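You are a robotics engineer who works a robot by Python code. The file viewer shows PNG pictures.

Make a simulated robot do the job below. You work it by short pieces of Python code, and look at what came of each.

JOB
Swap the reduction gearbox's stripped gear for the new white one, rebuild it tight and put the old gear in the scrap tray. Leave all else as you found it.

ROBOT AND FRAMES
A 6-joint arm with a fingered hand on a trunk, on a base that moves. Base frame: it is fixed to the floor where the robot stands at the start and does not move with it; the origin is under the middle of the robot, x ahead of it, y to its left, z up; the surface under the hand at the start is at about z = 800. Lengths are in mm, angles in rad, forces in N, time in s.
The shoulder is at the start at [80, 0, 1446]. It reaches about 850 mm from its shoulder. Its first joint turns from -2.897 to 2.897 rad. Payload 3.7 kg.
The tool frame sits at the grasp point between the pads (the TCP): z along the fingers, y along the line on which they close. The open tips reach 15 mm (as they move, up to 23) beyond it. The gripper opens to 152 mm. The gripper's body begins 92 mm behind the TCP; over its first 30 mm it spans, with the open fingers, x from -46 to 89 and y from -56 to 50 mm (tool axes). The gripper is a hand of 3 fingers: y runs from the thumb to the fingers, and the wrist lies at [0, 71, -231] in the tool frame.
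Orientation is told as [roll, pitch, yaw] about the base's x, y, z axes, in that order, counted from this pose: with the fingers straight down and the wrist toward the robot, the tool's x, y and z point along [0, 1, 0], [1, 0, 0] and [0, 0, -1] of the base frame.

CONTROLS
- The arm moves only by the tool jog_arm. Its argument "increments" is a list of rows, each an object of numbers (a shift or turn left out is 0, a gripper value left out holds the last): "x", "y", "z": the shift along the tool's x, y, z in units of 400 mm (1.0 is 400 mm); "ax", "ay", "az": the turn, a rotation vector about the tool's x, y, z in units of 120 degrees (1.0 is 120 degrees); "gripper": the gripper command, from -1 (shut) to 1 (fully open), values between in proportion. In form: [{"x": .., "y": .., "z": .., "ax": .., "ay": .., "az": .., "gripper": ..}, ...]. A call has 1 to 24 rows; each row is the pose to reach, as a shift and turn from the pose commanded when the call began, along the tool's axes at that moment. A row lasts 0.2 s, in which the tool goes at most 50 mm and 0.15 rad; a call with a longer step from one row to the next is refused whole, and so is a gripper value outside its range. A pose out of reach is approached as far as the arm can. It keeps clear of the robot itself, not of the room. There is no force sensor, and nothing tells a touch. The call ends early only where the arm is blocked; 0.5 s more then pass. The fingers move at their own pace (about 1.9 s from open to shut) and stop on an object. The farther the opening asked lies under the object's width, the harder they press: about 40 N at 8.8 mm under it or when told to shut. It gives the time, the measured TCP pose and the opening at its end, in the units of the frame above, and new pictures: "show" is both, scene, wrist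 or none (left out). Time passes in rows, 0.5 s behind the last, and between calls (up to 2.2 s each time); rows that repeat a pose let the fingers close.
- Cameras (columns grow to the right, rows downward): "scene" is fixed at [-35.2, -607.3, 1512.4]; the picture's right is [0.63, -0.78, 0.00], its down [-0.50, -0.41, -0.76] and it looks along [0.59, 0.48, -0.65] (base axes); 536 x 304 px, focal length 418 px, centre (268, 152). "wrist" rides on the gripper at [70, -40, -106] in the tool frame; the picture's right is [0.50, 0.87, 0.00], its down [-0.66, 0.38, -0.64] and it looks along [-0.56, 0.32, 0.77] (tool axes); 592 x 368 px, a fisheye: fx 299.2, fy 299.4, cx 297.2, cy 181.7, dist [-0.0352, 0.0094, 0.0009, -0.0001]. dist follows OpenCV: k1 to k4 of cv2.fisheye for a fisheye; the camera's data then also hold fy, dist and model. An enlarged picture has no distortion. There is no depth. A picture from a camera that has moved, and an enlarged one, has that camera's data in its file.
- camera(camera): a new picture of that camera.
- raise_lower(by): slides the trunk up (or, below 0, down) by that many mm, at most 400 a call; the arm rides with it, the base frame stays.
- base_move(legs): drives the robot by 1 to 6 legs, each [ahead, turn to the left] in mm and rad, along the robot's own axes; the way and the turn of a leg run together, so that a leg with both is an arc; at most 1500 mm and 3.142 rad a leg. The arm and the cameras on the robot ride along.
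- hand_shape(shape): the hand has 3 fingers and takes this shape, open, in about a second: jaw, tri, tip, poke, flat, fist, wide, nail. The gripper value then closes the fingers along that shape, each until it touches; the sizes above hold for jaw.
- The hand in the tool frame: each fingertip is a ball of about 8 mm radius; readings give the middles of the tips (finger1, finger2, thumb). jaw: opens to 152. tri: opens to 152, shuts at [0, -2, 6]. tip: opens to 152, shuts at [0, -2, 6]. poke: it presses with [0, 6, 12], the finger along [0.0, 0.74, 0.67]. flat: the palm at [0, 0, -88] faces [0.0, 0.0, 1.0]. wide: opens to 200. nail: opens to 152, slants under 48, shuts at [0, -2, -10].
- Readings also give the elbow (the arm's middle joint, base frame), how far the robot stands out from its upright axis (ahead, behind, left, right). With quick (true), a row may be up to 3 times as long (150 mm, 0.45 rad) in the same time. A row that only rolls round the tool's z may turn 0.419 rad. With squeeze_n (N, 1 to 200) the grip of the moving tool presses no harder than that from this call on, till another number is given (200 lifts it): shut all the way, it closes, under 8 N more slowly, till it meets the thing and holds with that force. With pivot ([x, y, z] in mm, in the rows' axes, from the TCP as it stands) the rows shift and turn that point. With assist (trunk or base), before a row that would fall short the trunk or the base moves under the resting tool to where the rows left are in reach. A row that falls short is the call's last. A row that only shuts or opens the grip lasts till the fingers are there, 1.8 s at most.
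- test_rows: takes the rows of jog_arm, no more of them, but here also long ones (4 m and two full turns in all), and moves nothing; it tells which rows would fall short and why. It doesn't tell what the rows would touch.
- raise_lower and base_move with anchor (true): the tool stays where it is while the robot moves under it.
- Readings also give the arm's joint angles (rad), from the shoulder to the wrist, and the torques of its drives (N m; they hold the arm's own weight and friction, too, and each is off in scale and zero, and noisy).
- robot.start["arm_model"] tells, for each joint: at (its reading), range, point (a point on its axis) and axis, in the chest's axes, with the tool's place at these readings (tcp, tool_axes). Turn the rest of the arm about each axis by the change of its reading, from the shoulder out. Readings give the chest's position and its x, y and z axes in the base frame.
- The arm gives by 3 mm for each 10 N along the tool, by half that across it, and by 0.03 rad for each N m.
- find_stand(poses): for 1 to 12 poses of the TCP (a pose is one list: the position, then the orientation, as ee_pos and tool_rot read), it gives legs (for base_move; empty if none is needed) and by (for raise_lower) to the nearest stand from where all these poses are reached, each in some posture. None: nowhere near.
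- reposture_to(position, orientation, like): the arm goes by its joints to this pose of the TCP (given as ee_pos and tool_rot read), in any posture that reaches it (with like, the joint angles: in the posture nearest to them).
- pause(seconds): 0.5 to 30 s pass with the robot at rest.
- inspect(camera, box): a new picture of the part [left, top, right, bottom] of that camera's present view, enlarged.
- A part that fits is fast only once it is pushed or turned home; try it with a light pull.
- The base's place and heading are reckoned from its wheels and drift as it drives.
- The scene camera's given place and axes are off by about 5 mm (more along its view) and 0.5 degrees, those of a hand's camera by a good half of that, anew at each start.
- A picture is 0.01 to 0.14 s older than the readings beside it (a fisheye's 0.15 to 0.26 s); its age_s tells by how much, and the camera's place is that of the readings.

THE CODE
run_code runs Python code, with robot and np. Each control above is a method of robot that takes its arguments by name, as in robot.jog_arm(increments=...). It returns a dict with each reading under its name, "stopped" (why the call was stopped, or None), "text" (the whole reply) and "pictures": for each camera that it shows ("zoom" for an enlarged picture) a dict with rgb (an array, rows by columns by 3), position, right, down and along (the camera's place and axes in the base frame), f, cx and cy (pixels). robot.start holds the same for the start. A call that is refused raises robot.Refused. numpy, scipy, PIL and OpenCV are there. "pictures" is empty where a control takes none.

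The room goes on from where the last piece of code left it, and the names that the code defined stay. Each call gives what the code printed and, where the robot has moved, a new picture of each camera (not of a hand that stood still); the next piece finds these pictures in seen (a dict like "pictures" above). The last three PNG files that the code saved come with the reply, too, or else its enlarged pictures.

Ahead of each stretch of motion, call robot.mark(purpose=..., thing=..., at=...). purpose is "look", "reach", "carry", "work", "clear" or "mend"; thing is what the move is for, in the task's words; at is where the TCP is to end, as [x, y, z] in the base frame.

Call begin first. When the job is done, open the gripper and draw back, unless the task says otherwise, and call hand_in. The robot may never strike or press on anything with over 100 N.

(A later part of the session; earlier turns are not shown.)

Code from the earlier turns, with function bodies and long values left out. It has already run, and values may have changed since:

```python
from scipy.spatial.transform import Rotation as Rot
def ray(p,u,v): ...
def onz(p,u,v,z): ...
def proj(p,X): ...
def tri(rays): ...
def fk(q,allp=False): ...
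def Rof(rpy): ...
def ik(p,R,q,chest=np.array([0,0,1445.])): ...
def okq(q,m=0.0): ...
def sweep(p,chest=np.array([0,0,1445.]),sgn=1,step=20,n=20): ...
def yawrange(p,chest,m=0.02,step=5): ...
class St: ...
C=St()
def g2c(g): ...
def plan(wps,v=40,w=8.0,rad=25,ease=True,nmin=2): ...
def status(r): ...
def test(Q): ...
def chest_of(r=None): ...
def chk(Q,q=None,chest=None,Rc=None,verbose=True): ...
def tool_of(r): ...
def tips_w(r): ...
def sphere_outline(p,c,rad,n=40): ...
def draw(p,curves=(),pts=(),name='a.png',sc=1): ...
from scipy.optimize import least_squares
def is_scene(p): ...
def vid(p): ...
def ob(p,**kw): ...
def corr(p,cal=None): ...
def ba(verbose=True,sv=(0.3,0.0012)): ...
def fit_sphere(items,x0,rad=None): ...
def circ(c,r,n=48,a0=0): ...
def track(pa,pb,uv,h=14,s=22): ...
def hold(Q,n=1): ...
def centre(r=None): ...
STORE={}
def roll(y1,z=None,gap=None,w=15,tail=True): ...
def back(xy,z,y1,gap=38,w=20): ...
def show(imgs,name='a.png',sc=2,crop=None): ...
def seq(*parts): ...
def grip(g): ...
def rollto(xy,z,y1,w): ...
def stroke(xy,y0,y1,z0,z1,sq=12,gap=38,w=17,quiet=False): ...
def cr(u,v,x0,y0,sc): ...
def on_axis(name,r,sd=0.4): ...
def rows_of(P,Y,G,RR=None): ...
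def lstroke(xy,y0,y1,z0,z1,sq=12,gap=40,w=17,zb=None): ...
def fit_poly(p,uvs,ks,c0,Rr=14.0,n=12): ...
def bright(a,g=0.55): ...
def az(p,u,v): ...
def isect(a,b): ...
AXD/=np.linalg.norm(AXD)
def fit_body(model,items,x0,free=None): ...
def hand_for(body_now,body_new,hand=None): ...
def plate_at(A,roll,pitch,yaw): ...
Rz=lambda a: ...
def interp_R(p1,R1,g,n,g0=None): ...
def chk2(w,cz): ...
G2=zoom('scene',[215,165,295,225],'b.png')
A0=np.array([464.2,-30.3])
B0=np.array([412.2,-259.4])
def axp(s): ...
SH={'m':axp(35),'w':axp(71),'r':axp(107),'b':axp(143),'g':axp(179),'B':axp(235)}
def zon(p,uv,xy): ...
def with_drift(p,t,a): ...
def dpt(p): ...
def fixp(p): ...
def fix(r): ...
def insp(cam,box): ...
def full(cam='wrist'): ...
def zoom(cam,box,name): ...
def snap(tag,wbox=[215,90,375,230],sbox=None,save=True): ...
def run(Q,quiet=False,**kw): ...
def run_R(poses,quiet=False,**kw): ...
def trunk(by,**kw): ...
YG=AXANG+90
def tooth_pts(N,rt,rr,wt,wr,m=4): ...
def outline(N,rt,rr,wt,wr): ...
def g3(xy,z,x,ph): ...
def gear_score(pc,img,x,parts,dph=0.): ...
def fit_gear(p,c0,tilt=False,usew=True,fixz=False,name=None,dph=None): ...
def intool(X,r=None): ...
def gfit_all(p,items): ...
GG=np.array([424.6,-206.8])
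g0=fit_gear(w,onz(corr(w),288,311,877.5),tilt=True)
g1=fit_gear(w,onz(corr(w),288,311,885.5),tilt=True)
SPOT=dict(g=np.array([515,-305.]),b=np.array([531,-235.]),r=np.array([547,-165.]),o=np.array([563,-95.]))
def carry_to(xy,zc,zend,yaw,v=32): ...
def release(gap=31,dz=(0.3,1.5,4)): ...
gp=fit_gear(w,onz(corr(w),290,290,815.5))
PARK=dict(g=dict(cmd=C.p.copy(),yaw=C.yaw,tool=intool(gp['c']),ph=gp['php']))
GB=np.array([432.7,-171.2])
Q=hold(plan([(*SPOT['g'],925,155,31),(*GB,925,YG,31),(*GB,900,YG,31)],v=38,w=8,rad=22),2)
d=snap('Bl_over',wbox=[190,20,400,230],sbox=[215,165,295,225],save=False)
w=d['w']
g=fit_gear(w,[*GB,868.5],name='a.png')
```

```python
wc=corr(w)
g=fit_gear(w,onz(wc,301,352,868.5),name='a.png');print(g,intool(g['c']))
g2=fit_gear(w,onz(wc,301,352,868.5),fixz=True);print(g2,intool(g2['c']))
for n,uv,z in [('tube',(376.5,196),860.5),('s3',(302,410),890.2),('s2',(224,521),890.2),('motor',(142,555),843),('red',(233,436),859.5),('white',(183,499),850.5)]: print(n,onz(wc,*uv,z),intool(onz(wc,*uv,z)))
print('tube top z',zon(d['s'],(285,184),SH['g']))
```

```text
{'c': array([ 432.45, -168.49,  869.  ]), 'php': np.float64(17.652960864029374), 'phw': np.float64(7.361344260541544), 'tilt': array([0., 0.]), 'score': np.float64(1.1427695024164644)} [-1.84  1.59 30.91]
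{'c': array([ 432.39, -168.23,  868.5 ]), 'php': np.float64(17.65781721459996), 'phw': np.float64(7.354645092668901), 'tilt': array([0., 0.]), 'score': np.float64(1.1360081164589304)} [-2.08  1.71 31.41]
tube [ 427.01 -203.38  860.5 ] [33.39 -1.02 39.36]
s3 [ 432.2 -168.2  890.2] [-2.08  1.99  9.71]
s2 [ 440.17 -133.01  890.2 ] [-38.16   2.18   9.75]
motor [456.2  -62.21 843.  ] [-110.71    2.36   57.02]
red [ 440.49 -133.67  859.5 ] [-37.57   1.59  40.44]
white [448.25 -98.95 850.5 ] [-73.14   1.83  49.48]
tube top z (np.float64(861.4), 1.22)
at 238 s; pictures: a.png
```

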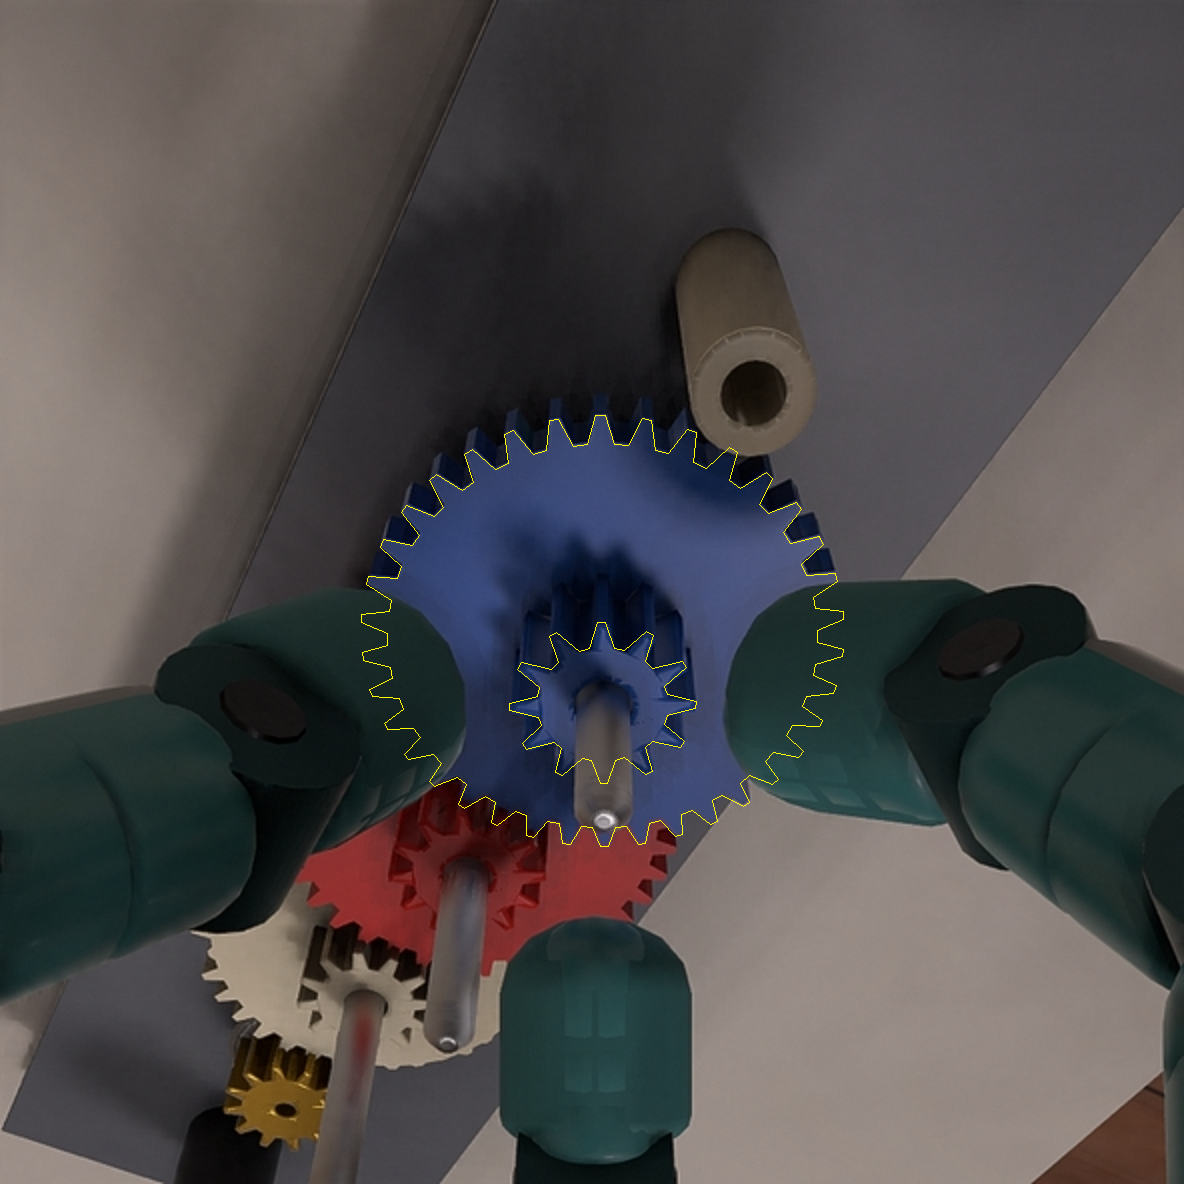

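```python
sA=STORE['G_over']['s'];sB=d['s']
show([G2,sA,sB],'a.png',5,(245,160,335,275))
zt=zoom('wrist',[295,35,355,95],'b.png')
print(G2['cx'],sA['cx'],sB['cx'],G2['cy'],sB['cy'])
```

```text
333.9 333.9 333.9 -65.9 -65.9
at 238 s; pictures: a.png, b.png
```

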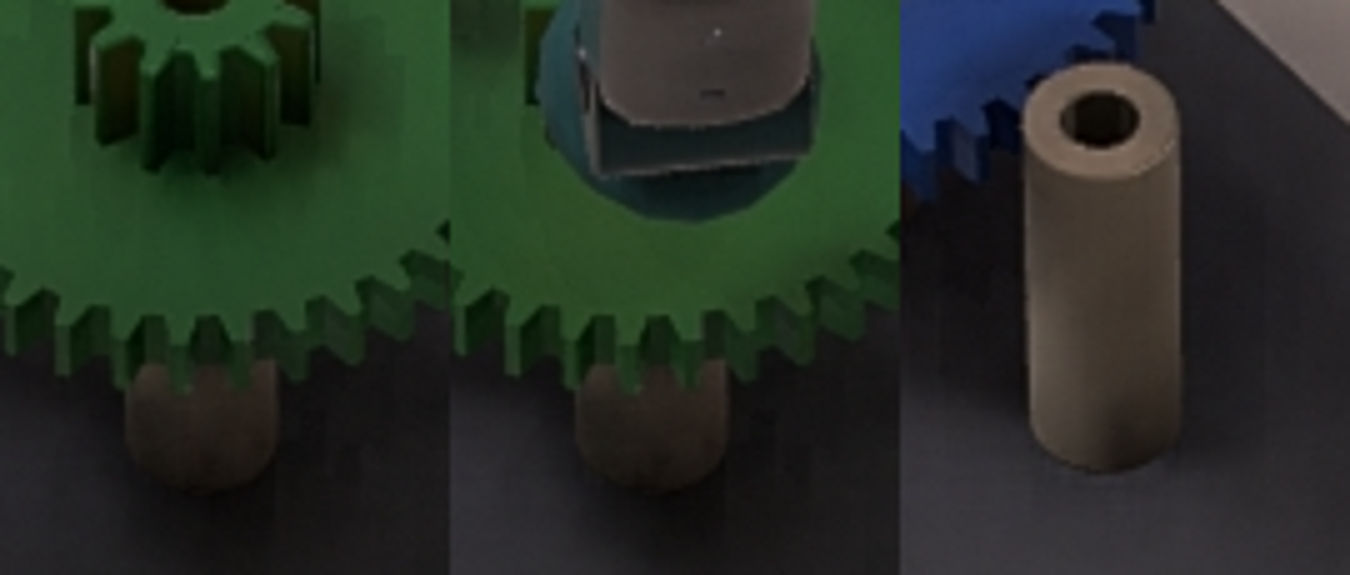

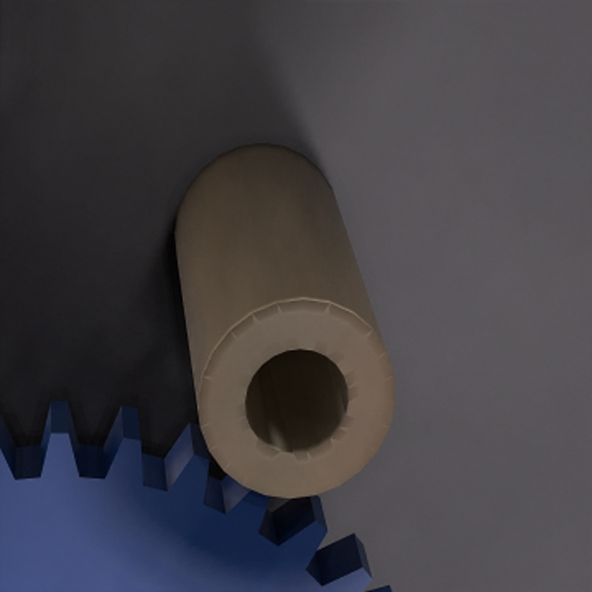

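```python
def toolshift(t): return (C.R@np.array([t[0],t[1],0.]))[:2]
GB=GB+toolshift([-1.9,1.65]);print(GB)
Q=seq(lambda:[[*GB,z,YG,31] for z in (895,886,879,876.3,876.3)],lambda:hold(np.array(grip(0)),4))
r=run(Q,squeeze_n=8);print(centre())
d=snap('Bl_grip',wbox=[215,80,375,240],sbox=[215,165,295,225])
w=d['w'];g=fit_gear(w,onz(corr(w),297,308,869),fixz=True);print(g,intool(g['c']))
```

```text
[ 431.51 -168.98]
t 241.0 pos [433.7, -167.9, 875.5] rot [  0.    -0.17 167.06] gap 11.0 stopped None | err [ 2.19  1.08 -0.8 ]
  tips [[13.1, 7.7, 7.0], [-9.5, 5.4, 5.7], [-0.1, -14.5, 5.4]] q [-1.391, -0.225, 0.0, 2.182, -0.41, -1.391, -2.527] tq [-2.75, 3.21, -1.64, 5.39, -0.18, 0.35, 0.25] chest [125.5, -175.8, 1382.5]
(array([ 434.15, -170.65]), np.float64(13.698723855875926), array([868.52, 869.82, 870.06]))
{'c': array([ 433.07, -170.31,  869.  ]), 'php': np.float64(13.7557591135743), 'phw': np.float64(4.006697472298564), 'tilt': array([0., 0.]), 'score': np.float64(0.9133028911973995)} [2.49 0.05 6.5 ]
at 241 s; pictures: scene, wrist, a.png, b.png
```

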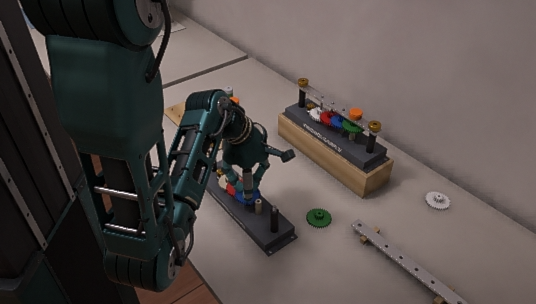

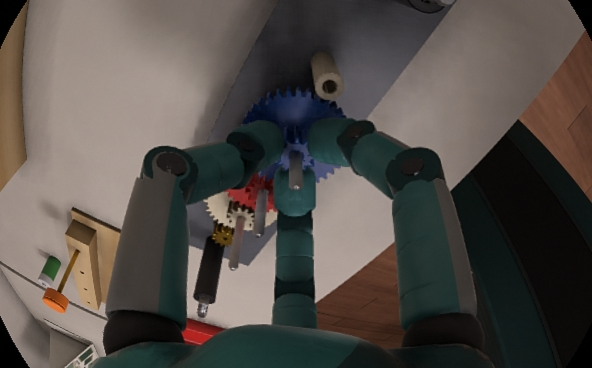

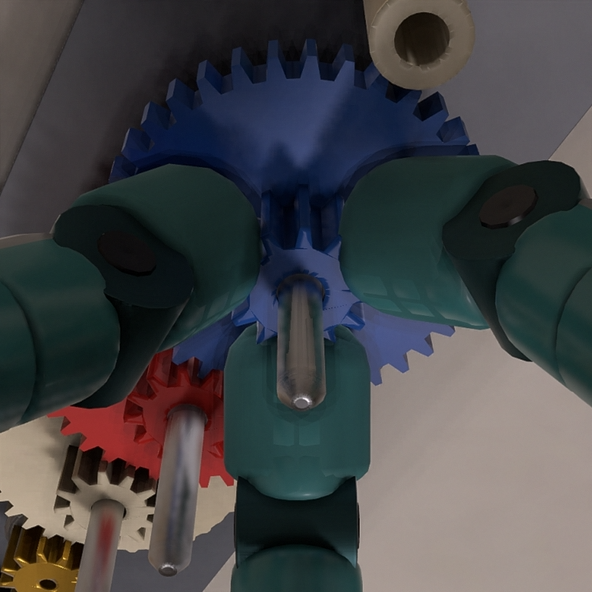

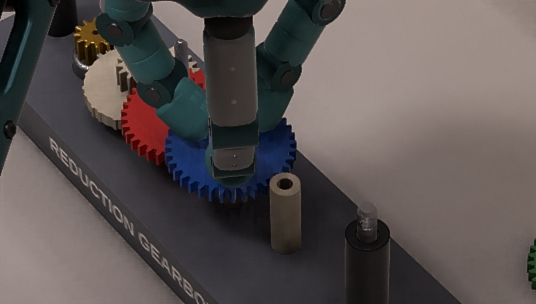

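```python
robot.mark(purpose='carry',thing='blue gear',at=[*GB,918])
GB2=GB+[0.3,-0.5]
r=run([[*GB2,z,YG,0] for z in (878,881,886,893,901,909,916,919,919)]);print(centre())
d=snap('Bl_lift',wbox=[215,60,375,220],sbox=[215,155,295,215])
```

```text
t 243.3 pos [431.7, -168.8, 919.3] rot [  0.    -0.23 167.  ] gap 9.9 stopped None | err [-0.11  0.68  0.3 ]
  tips [[13.1, 7.7, 7.0], [-9.5, 5.4, 5.7], [-0.1, -14.5, 5.4]] q [-1.389, -0.18, 0.0, 2.316, -0.401, -1.553, -2.599] tq [-2.2, 5.03, -1.36, 5.51, -0.18, 0.43, 0.26] chest [125.6, -175.7, 1382.5]
(array([ 432.14, -171.55]), np.float64(13.699122273332572), array([912.33, 913.62, 913.84]))
at 243 s; pictures: scene, wrist, a.png, b.png
```

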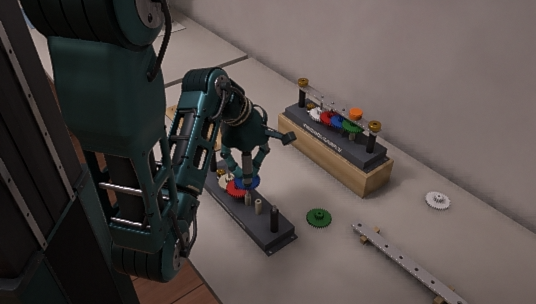

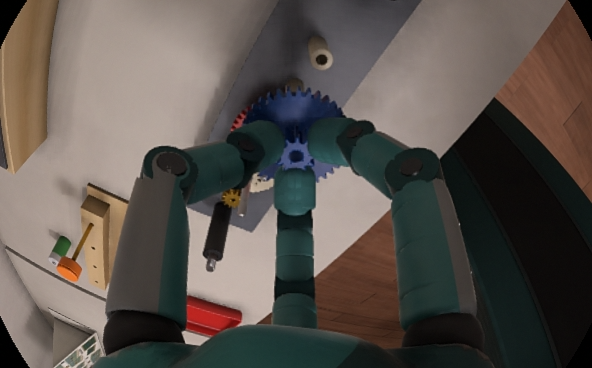

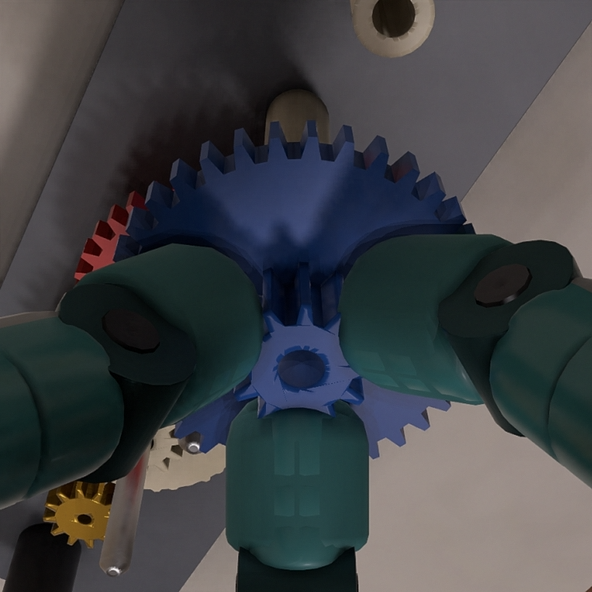

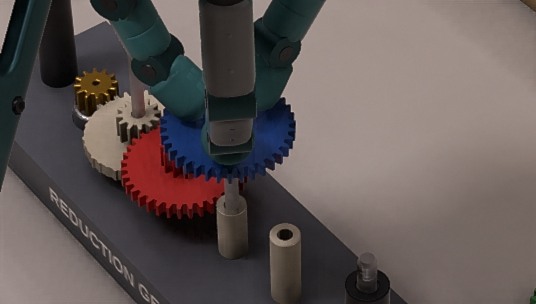

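```python
def park(key,name,yaw=156,zc=926):
    Q=carry_to(SPOT[key],zc,821.5,yaw);assert chk(Q,verbose=False)[0]
    robot.mark(purpose='carry',thing=name+' to the table',at=[*SPOT[key],821.5])
    run(Q,quiet=True)
    robot.mark(purpose='clear',thing=name,at=[*SPOT[key],860])
    release()
    d=snap(key+'_released',wbox=[215,80,375,240],save=False)
    w=d['w'];gp=fit_gear(w,onz(corr(w),298,290,815),fixz=True,name='c.png');print(gp,intool(gp['c']))
    PARK[key]=dict(cmd=C.p.copy(),yaw=C.yaw,tool=intool(gp['c']),ph=gp['php'])
def over(xy,z,name,zg):
    Q=hold(plan([(C.p[0],C.p[1],922,C.yaw+2,31),(*xy,922,YG,31),(*xy,z,YG,31)],v=38,w=8,rad=20),2);assert chk(Q,verbose=False)[0]
    robot.mark(purpose='reach',thing=name,at=[*xy,zg])
    return run(Q)
park('b','blue gear')
GR=np.array([439.8,-134.6])
over(GR,900,'red gear',867)
d=snap('R_over',wbox=[190,20,400,230],sbox=[205,155,285,215],save=False);show([d['w']],'a.png',2);show([d['s']],'b.png',2)
```

```text
{'c': array([ 531.3 , -234.53,  815.  ]), 'php': np.float64(2.4524337847522384), 'phw': np.float64(1.7658846016807748), 'tilt': array([0., 0.]), 'score': np.float64(1.1401445857648924)} [-0.02 -0.47 10.6 ]
t 250.2 pos [441.9, -132.9, 900.2] rot [  0.     0.06 166.95] gap 29.9 stopped None | err [2.1 1.7 0.2]
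  tips [[19.1, 11.8, 6.0], [-20.8, 11.8, 6.0], [-0.1, -23.4, 5.6]] q [-1.51, -0.133, 0.0, 2.194, -0.469, -1.527, -2.473] tq [-1.76, 5.69, -1.62, 6.18, -0.14, 0.36, 0.24] chest [125.9, -177.8, 1380.7]
at 250 s; pictures: scene, wrist, c.png, a.png, b.png
```

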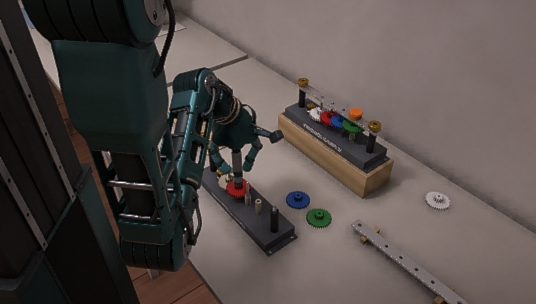

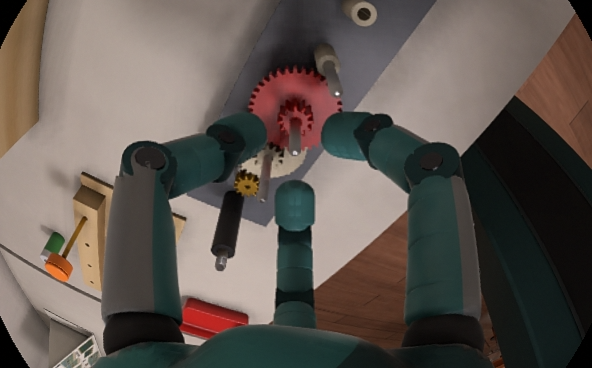

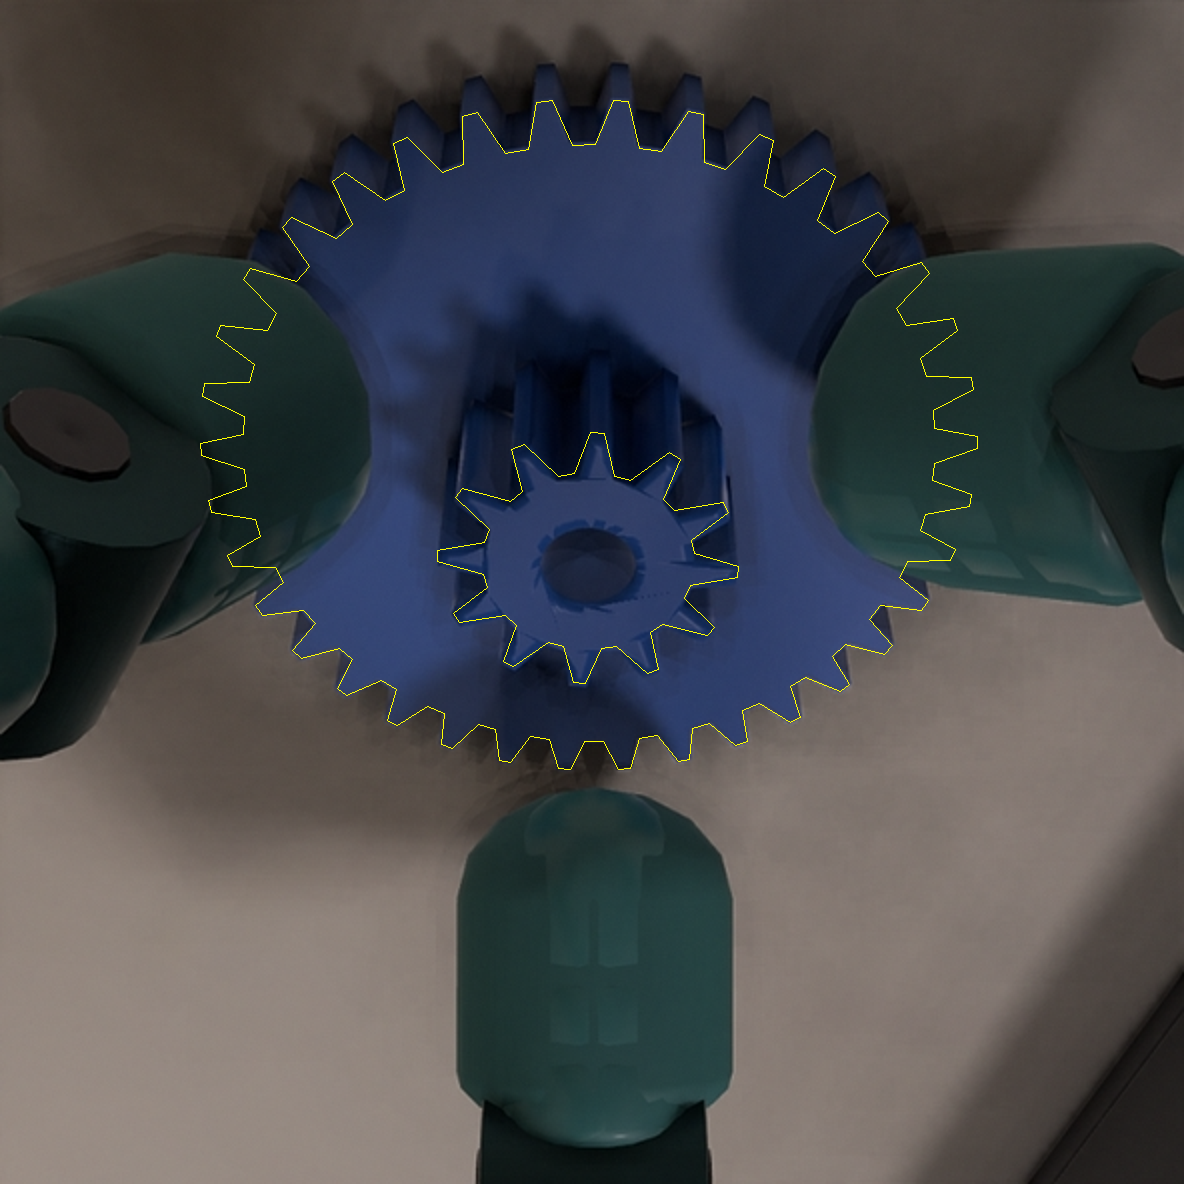

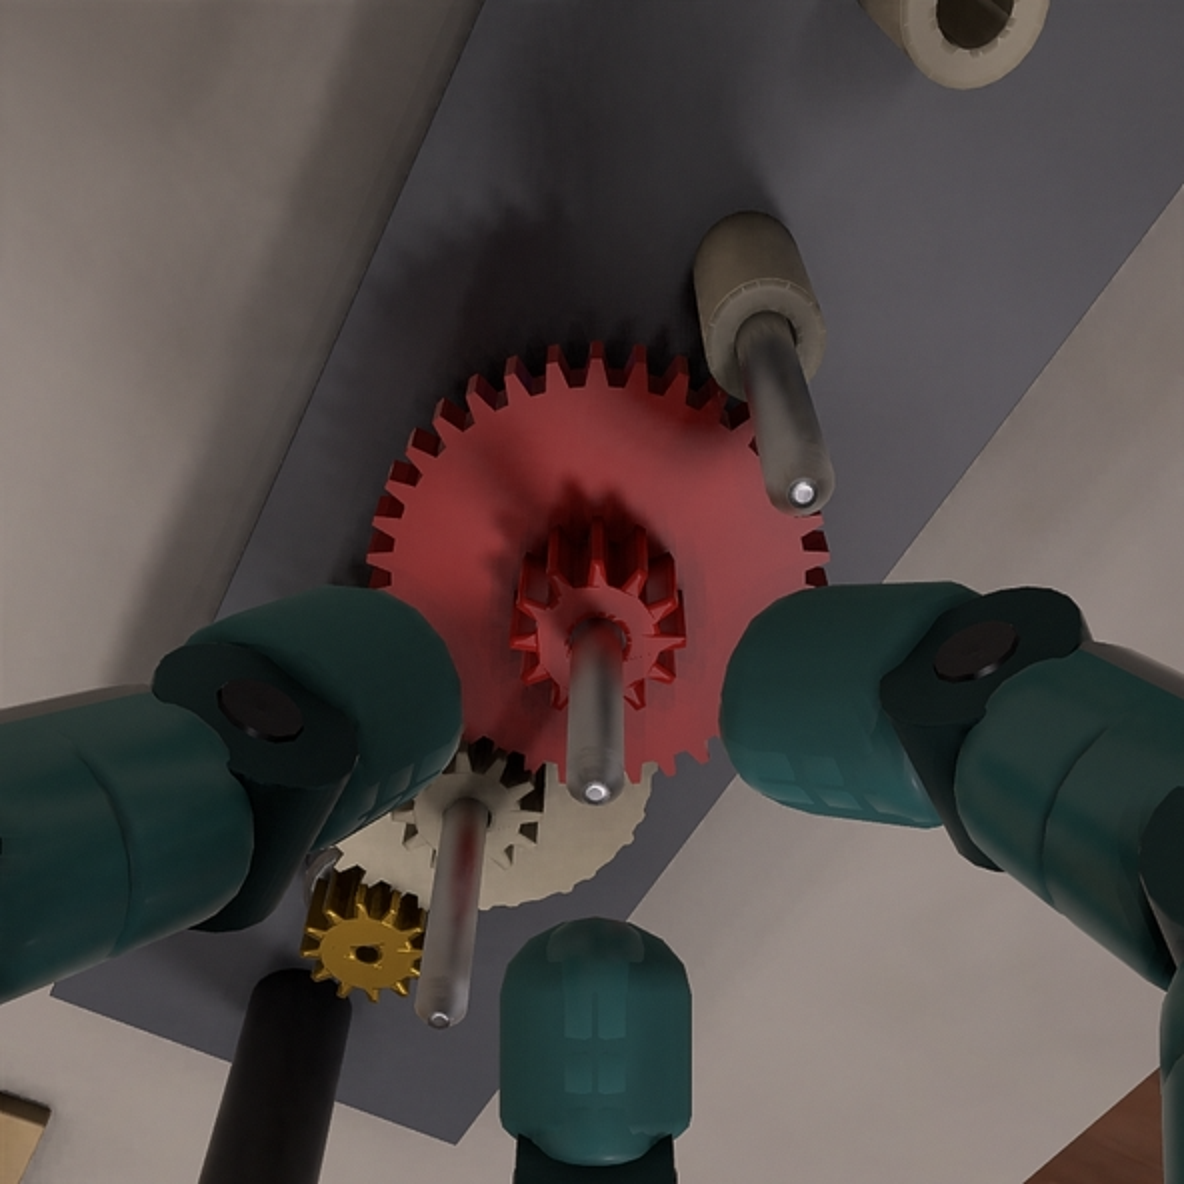

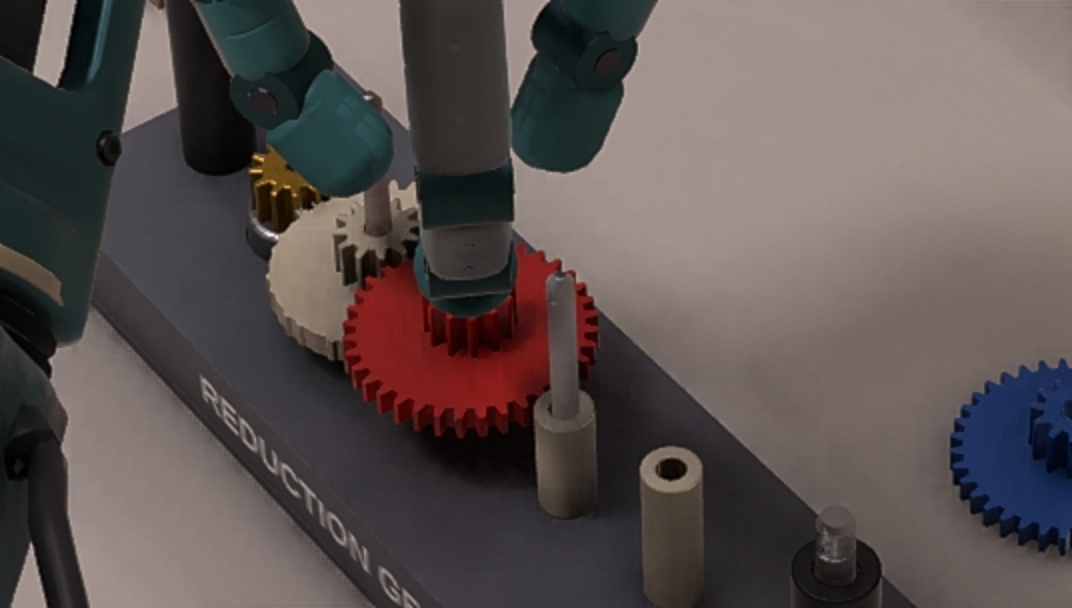

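```python
GBX=dict(t1=(*SH['w'],890.2),t2=(*SH['r'],890.2),t3=(*SH['b'],890.2),m=(*SH['m'],843),pw=(*SH['w'],850.3),pr=(*SH['r'],859.3),pb=(*SH['b'],868.3),sA=(*A0,895.4),sB=(*B0,895.4),
  bA1=(429.68,-2.51,821.57),bB2=(447.39,-287.34,821.55))
def locate(p,picks,verbose=True):
    """shift (and small turn) that takes the model to where this picture sees it"""
    pc=corr(p);X=np.array([GBX[k] for k in picks],float);U=np.array(list(picks.values()),float);c=X.mean(0)
    def T(x,X): return Rot.from_rotvec(x[3:]).apply(X-c)+c+x[:3]
    s=least_squares(lambda x:np.r_[(proj(pc,T(x,X))-U).ravel()/0.7,x[3:]/[.003,.003,.006],x[:3]/4],np.zeros(6),x_scale=[1,1,1,.003,.003,.003])
    if verbose: print('shift',s.x[:3],'rot',np.degrees(s.x[3:]),'res',np.round(s.fun[:2*len(X)]*0.7,1))
    return lambda Y:T(s.x,np.array(Y,float))
w=d['w'];wc=corr(w)
T=locate(w,dict(t3=cr(803,492,0,0,2),t2=cr(595,791,0,0,2),t1=cr(440,1019,0,0,2),m=cr(368,953,0,0,2),pr=cr(597,636,0,0,2)))
tr=intool(T(GBX['pr']));print('red in tool',tr)
g=fit_gear(w,onz(wc,298.5,318,859.5));print(g,intool(g['c']))
```

```text
shift [ 1.08 -0.4   0.11] rot [-0.1  -0.02  0.32] res [-0.1 -1.   0.2  0.4 -0.  -0.4 -0.5 -0.6  0.3  1.8]
red in tool [ 2.18 -0.24 40.77]
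{'c': array([ 441.5 , -134.98,  859.38]), 'php': np.float64(19.31290650055996), 'phw': np.float64(7.630341791050684), 'tilt': array([0., 0.]), 'score': np.float64(1.2022579477647748)} [ 2.12 -0.04 40.82]
at 250 s; pictures: none, as the robot has not moved
```

```python
GR=GR+toolshift([2.1,-0.1]);print(GR)
Q=seq(lambda:[[*GR,z,YG,31] for z in (894,882,872,867.5,866.5,866.5)],lambda:hold(np.array(grip(0)),4))
r=run(Q,squeeze_n=8);print(centre())
d=snap('R_grip',wbox=[215,80,375,240],sbox=[205,155,285,215])
```

```text
[ 439.43 -136.67]
t 252.7 pos [439.6, -135.2, 866.9] rot [ -0.11  -0.06 166.95] gap 13.1 stopped None | err [0.17 1.47 0.4 ]
  tips [[11.1, 7.5, 6.0], [-12.6, 7.2, 5.6], [0.0, -14.7, 6.6]] q [-1.503, -0.171, 0.0, 2.096, -0.471, -1.401, -2.417] tq [-2.65, 4.51, -1.18, 5.53, -0.25, 0.4, 0.26] chest [125.7, -177.6, 1380.6]
(array([ 440.23, -134.67]), np.float64(14.21467356550444), array([860.89, 861.33, 860.29]))
at 253 s; pictures: scene, wrist, a.png, b.png
```

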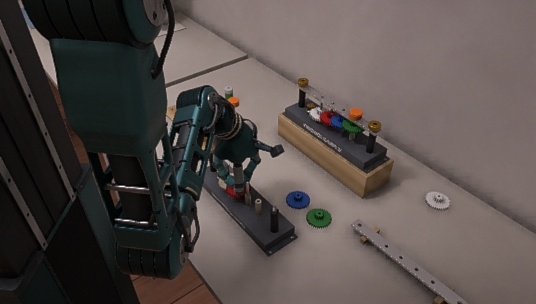

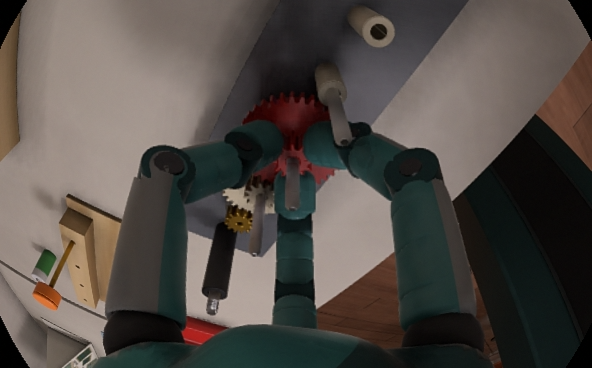

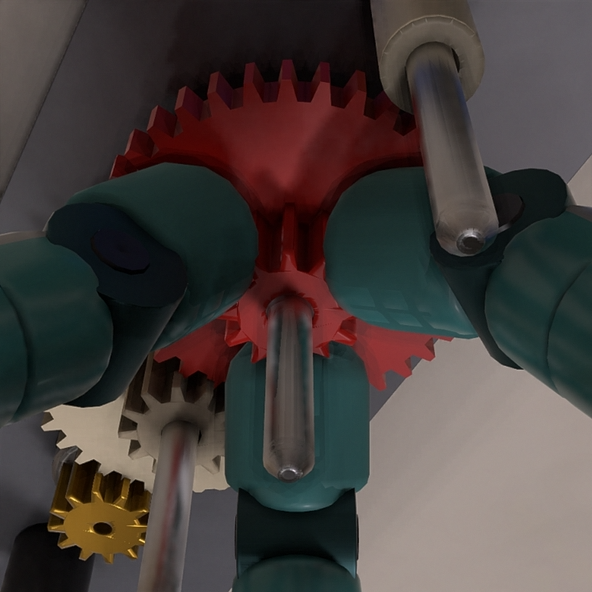

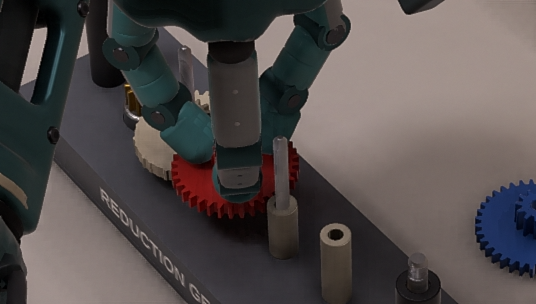

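```python
robot.mark(purpose='carry',thing='red gear',at=[*GR,919])
r=run([[*GR,z,YG,0] for z in (868.5,872,878,886,895,904,912,917,919,919)]);print(centre())
d=snap('R_lift',wbox=[215,60,375,220],sbox=[205,150,285,210])
```

```text
t 254.8 pos [439.8, -135.2, 918.7] rot [ -0.11   0.06 166.95] gap 13.1 stopped None | err [ 0.37  1.47 -0.3 ]
  tips [[10.2, 6.2, 5.4], [-12.6, 7.2, 5.6], [0.0, -14.7, 6.6]] q [-1.504, -0.117, 0.0, 2.255, -0.464, -1.592, -2.512] tq [-2.51, 5.55, -1.58, 5.57, -0.2, 0.3, 0.23] chest [125.6, -177.6, 1380.7]
(array([ 441.14, -133.92]), np.float64(13.776217588280401), array([913.27, 913.12, 912.11]))
at 255 s; pictures: scene, wrist, a.png, b.png
```

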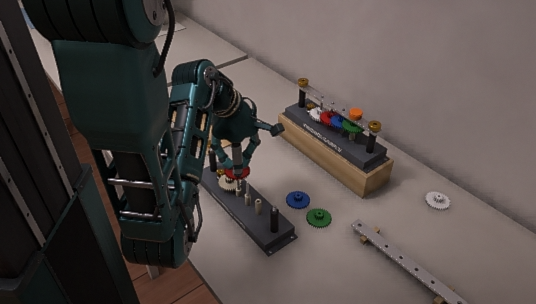

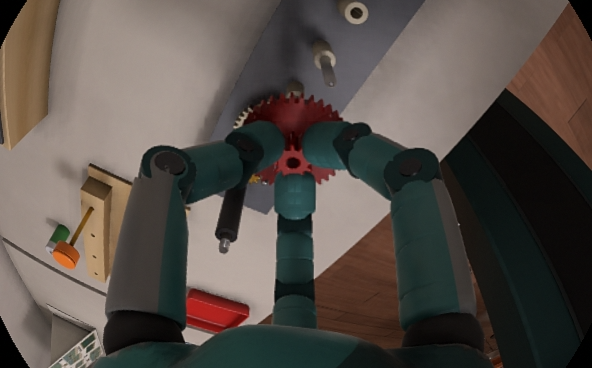

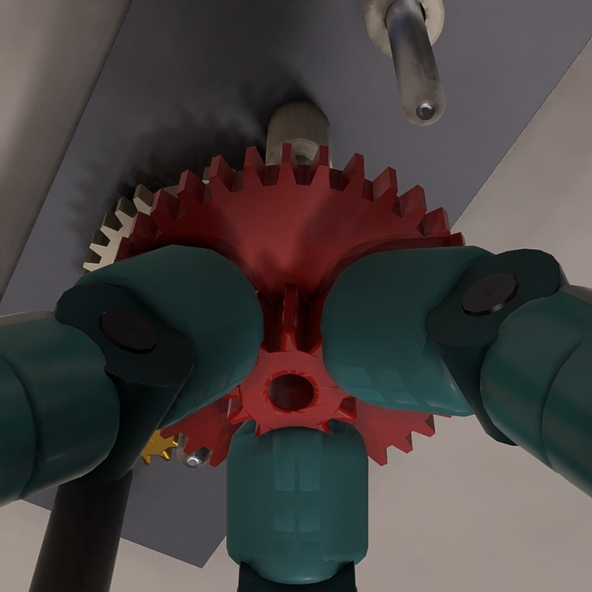

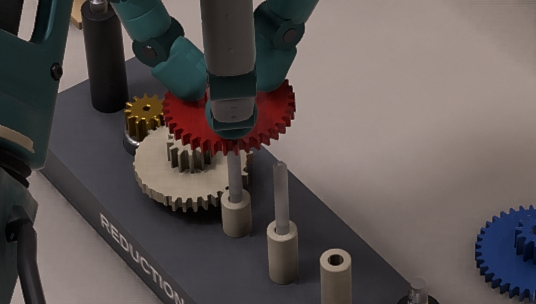

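```python
park('r','red gear',yaw=160)
GW=GR+36*AXD
over(GW,900,'stripped gear',857)
d=snap('O_over',wbox=[190,20,400,230],sbox=[195,145,275,205],save=False);show([d['w']],'a.png',2);show([d['s']],'b.png',2)
```

```text
{'c': array([ 547.71, -164.31,  815.  ]), 'php': np.float64(6.581457130574622), 'phw': np.float64(9.722734269684645), 'tilt': array([0., 0.]), 'score': np.float64(0.8752621723389482)} [ 0.84  0.66 10.7 ]
t 261.5 pos [449.6, -99.7, 899.7] rot [ -0.06  -0.06 167.29] gap 30.8 stopped None | err [ 2.2   1.86 -0.3 ]
  tips [[21.6, 11.9, 6.2], [-21.5, 12.1, 6.3], [0.7, -24.2, 6.2]] q [-1.602, -0.061, 0.0, 2.121, -0.511, -1.564, -2.403] tq [-2.23, 6.22, -1.31, 5.87, -0.18, 0.28, 0.22] chest [125.9, -177.7, 1380.7]
at 262 s; pictures: scene, wrist, c.png, a.png, b.png
```

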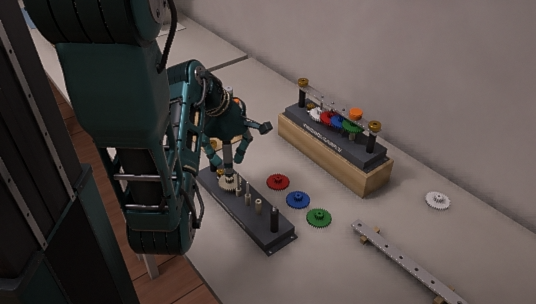

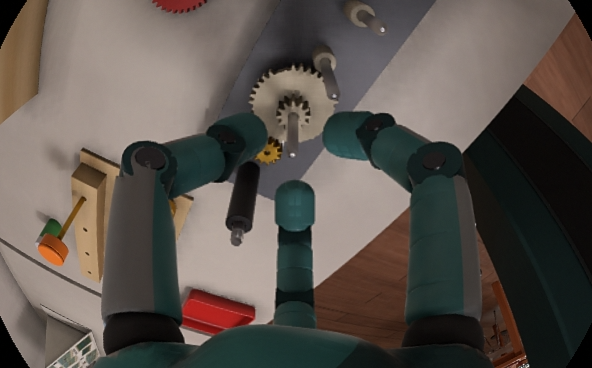

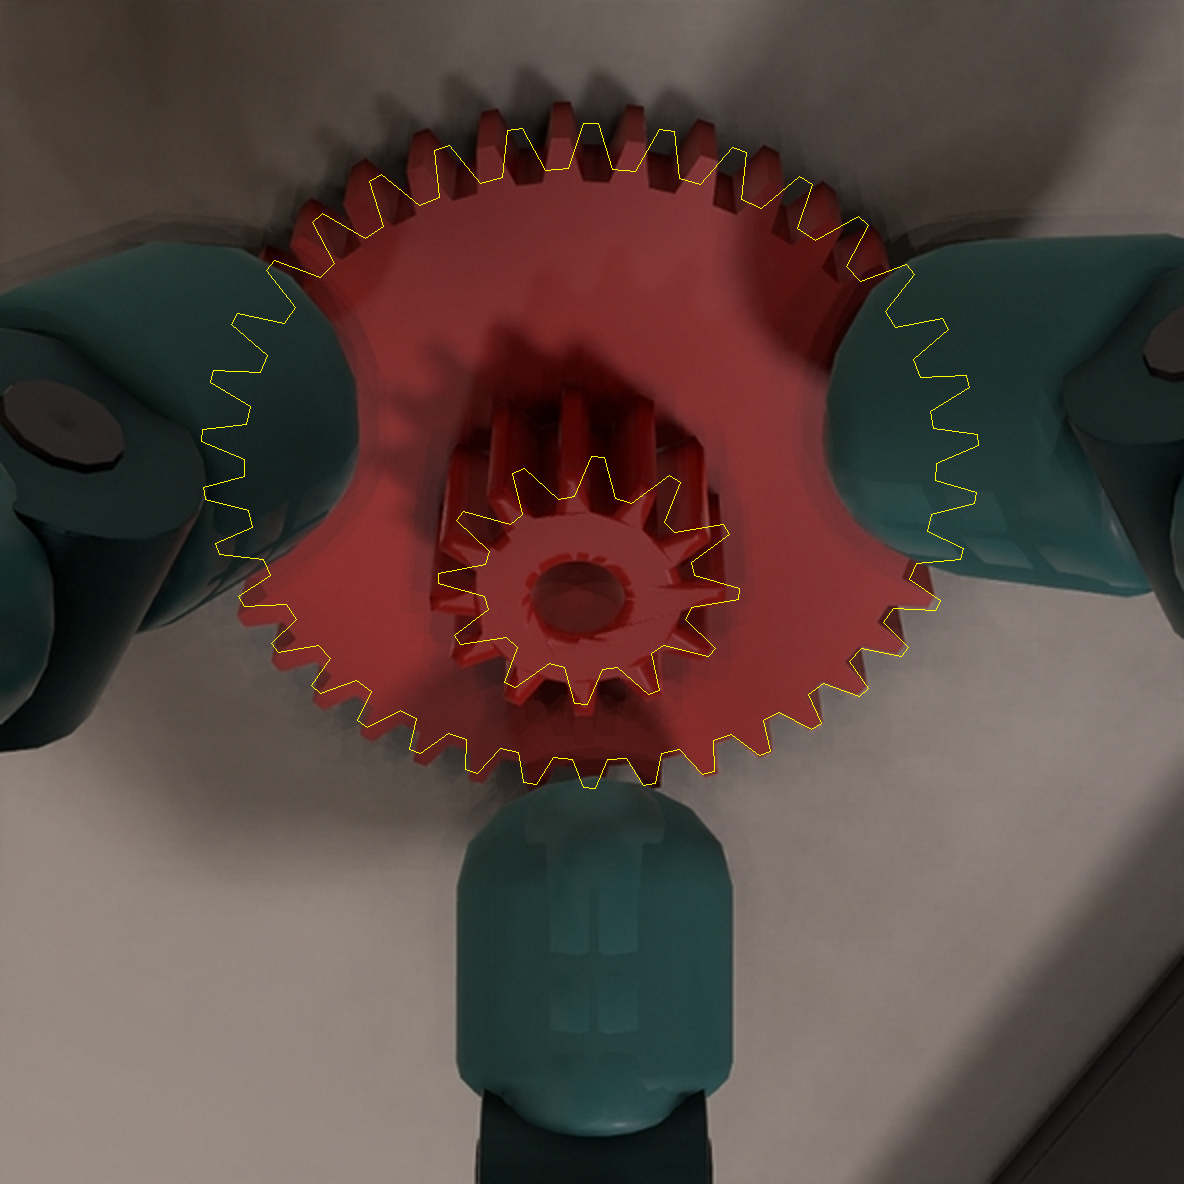

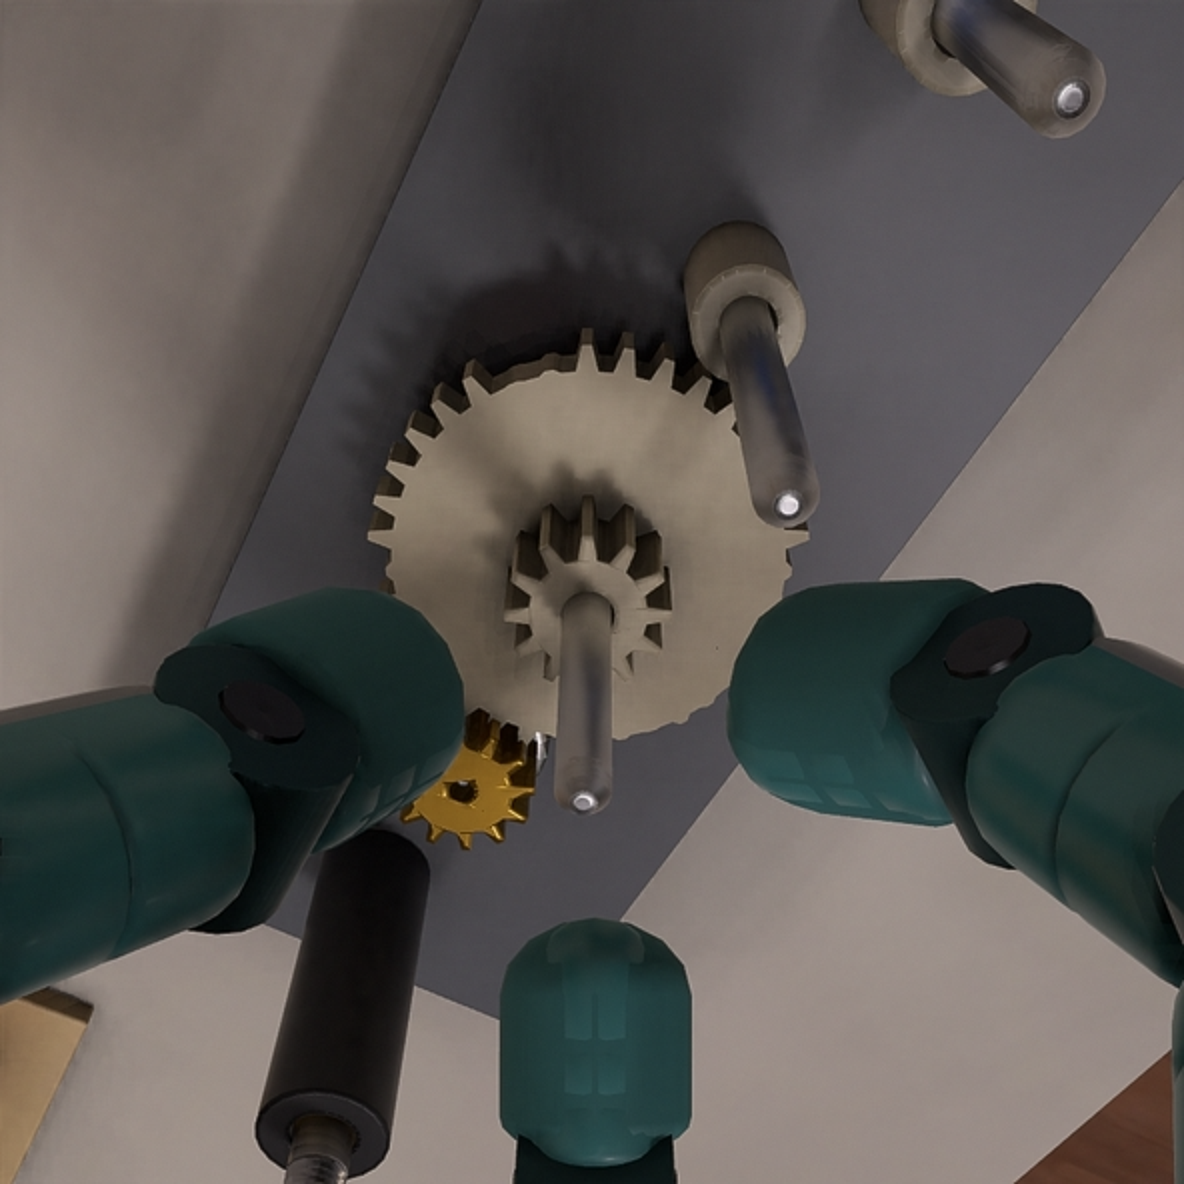

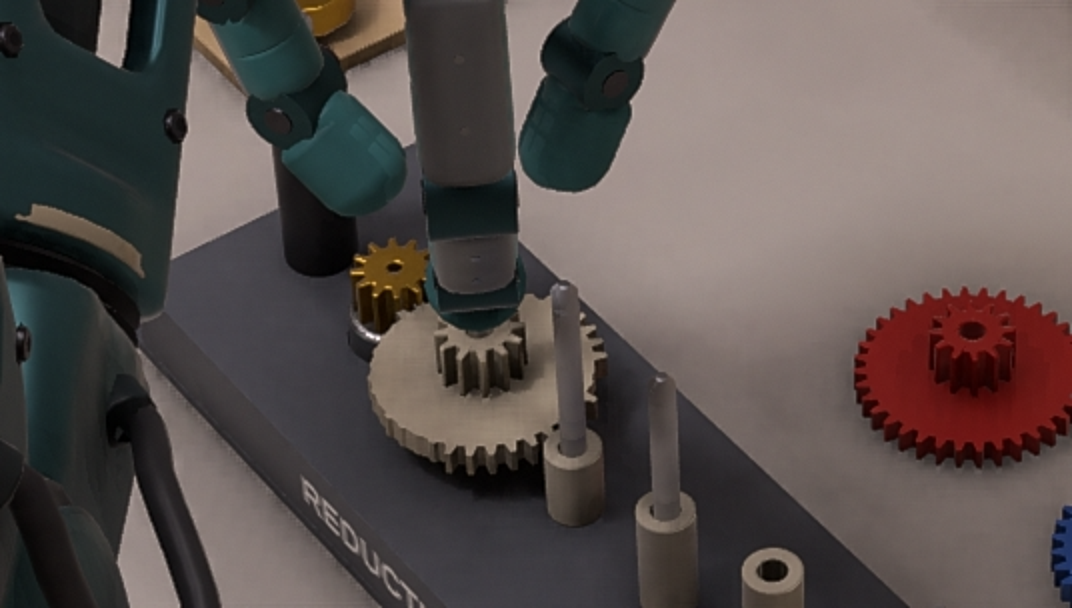

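```python
w=d['w'];wc=corr(w)
T=locate(w,dict(t3=cr(1071,97,0,0,2),t2=cr(787,504,0,0,2),t1=cr(583,801,0,0,2),m=cr(460,790,0,0,2),pw=cr(587,612,0,0,2)))
tw=intool(T(GBX['pw']));print('old in tool',tw)
GW=GW+toolshift(tw[:2]);print(GW);zg=900-tw[2]+7.0
Q=seq(lambda:[[*GW,z,YG,31] for z in (893,879,866,zg+1.5,zg,zg)],lambda:hold(np.array(grip(0)),4))
assert chk(Q,verbose=False)[0]
r=run(Q,squeeze_n=8);print(centre())
d=snap('O_grip',wbox=[215,80,375,240],sbox=[195,150,275,210])
```

```text
shift [ 1.79  1.36 -0.89] rot [ 0.13 -0.02  0.13] res [ 0.  -0.3  0.1  0.8 -0.2 -0.3  0.2 -0.5 -0.1  0.3]
old in tool [-1.64 -0.33 50.26]
[ 448.09 -100.04]
t 264.2 pos [449.3, -98.1, 858.1] rot [ -0.11   0.06 167.29] gap 12.6 stopped None | err [1.21 1.94 1.36]
  tips [[13.6, 8.8, 6.2], [-11.1, 5.5, 6.1], [-0.7, -13.6, 5.4]] q [-1.604, -0.093, 0.0, 1.986, -0.518, -1.417, -2.32] tq [-2.67, 4.63, -1.53, 4.69, -0.02, -0.07, 0.25] chest [125.7, -177.7, 1380.6]
(array([ 448.5 , -100.12]), np.float64(14.228652012280964), array([851.86, 852.02, 852.72]))
at 264 s; pictures: scene, wrist, a.png, b.png
```

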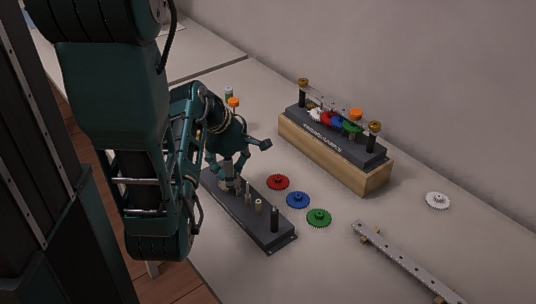

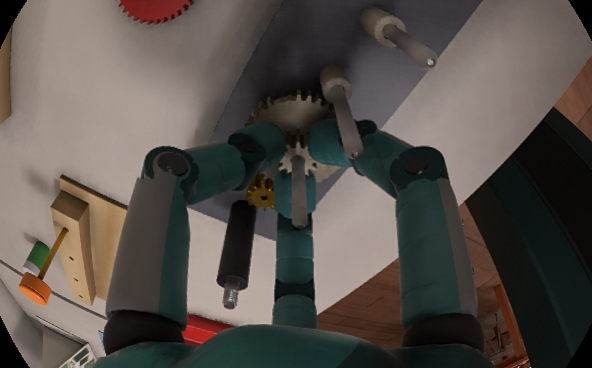

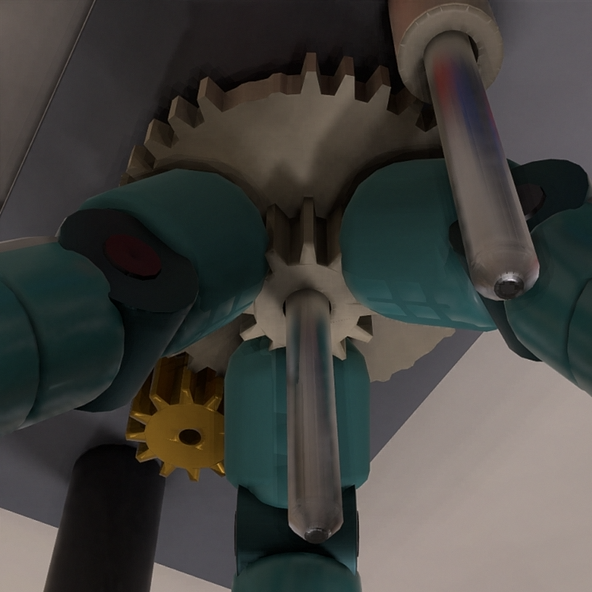

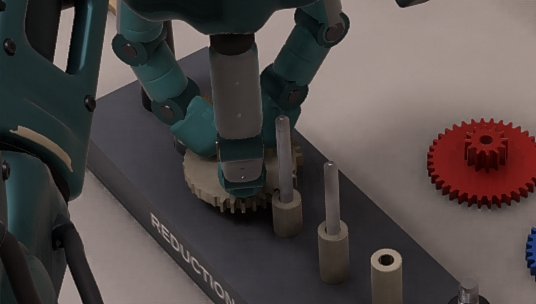

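```python
robot.mark(purpose='carry',thing='stripped gear',at=[*GW,919])
r=run([[*GW,z,YG,0] for z in (859,863,870,880,891,902,912,917,919,919)]);print(centre())
d=snap('O_lift',wbox=[215,60,375,220],sbox=[195,140,275,200])
STORE['O_lift_full']=dict(w=full(),r=C.last)
```

```text
t 266.3 pos [448.7, -98.0, 919.5] rot [ -0.11  -0.06 167.29] gap 13.2 stopped None | err [0.61 2.04 0.5 ]
  tips [[13.6, 8.8, 6.2], [-11.1, 5.5, 6.1], [-0.7, -13.6, 5.4]] q [-1.606, -0.037, 0.0, 2.173, -0.513, -1.632, -2.438] tq [-2.46, 7.16, -1.28, 5.66, -0.29, 0.26, 0.21] chest [125.6, -177.6, 1380.7]
(array([ 447.89, -100.02]), np.float64(14.229172329406392), array([913.28, 913.43, 914.09]))
at 266 s; pictures: scene, wrist, a.png, b.png
```

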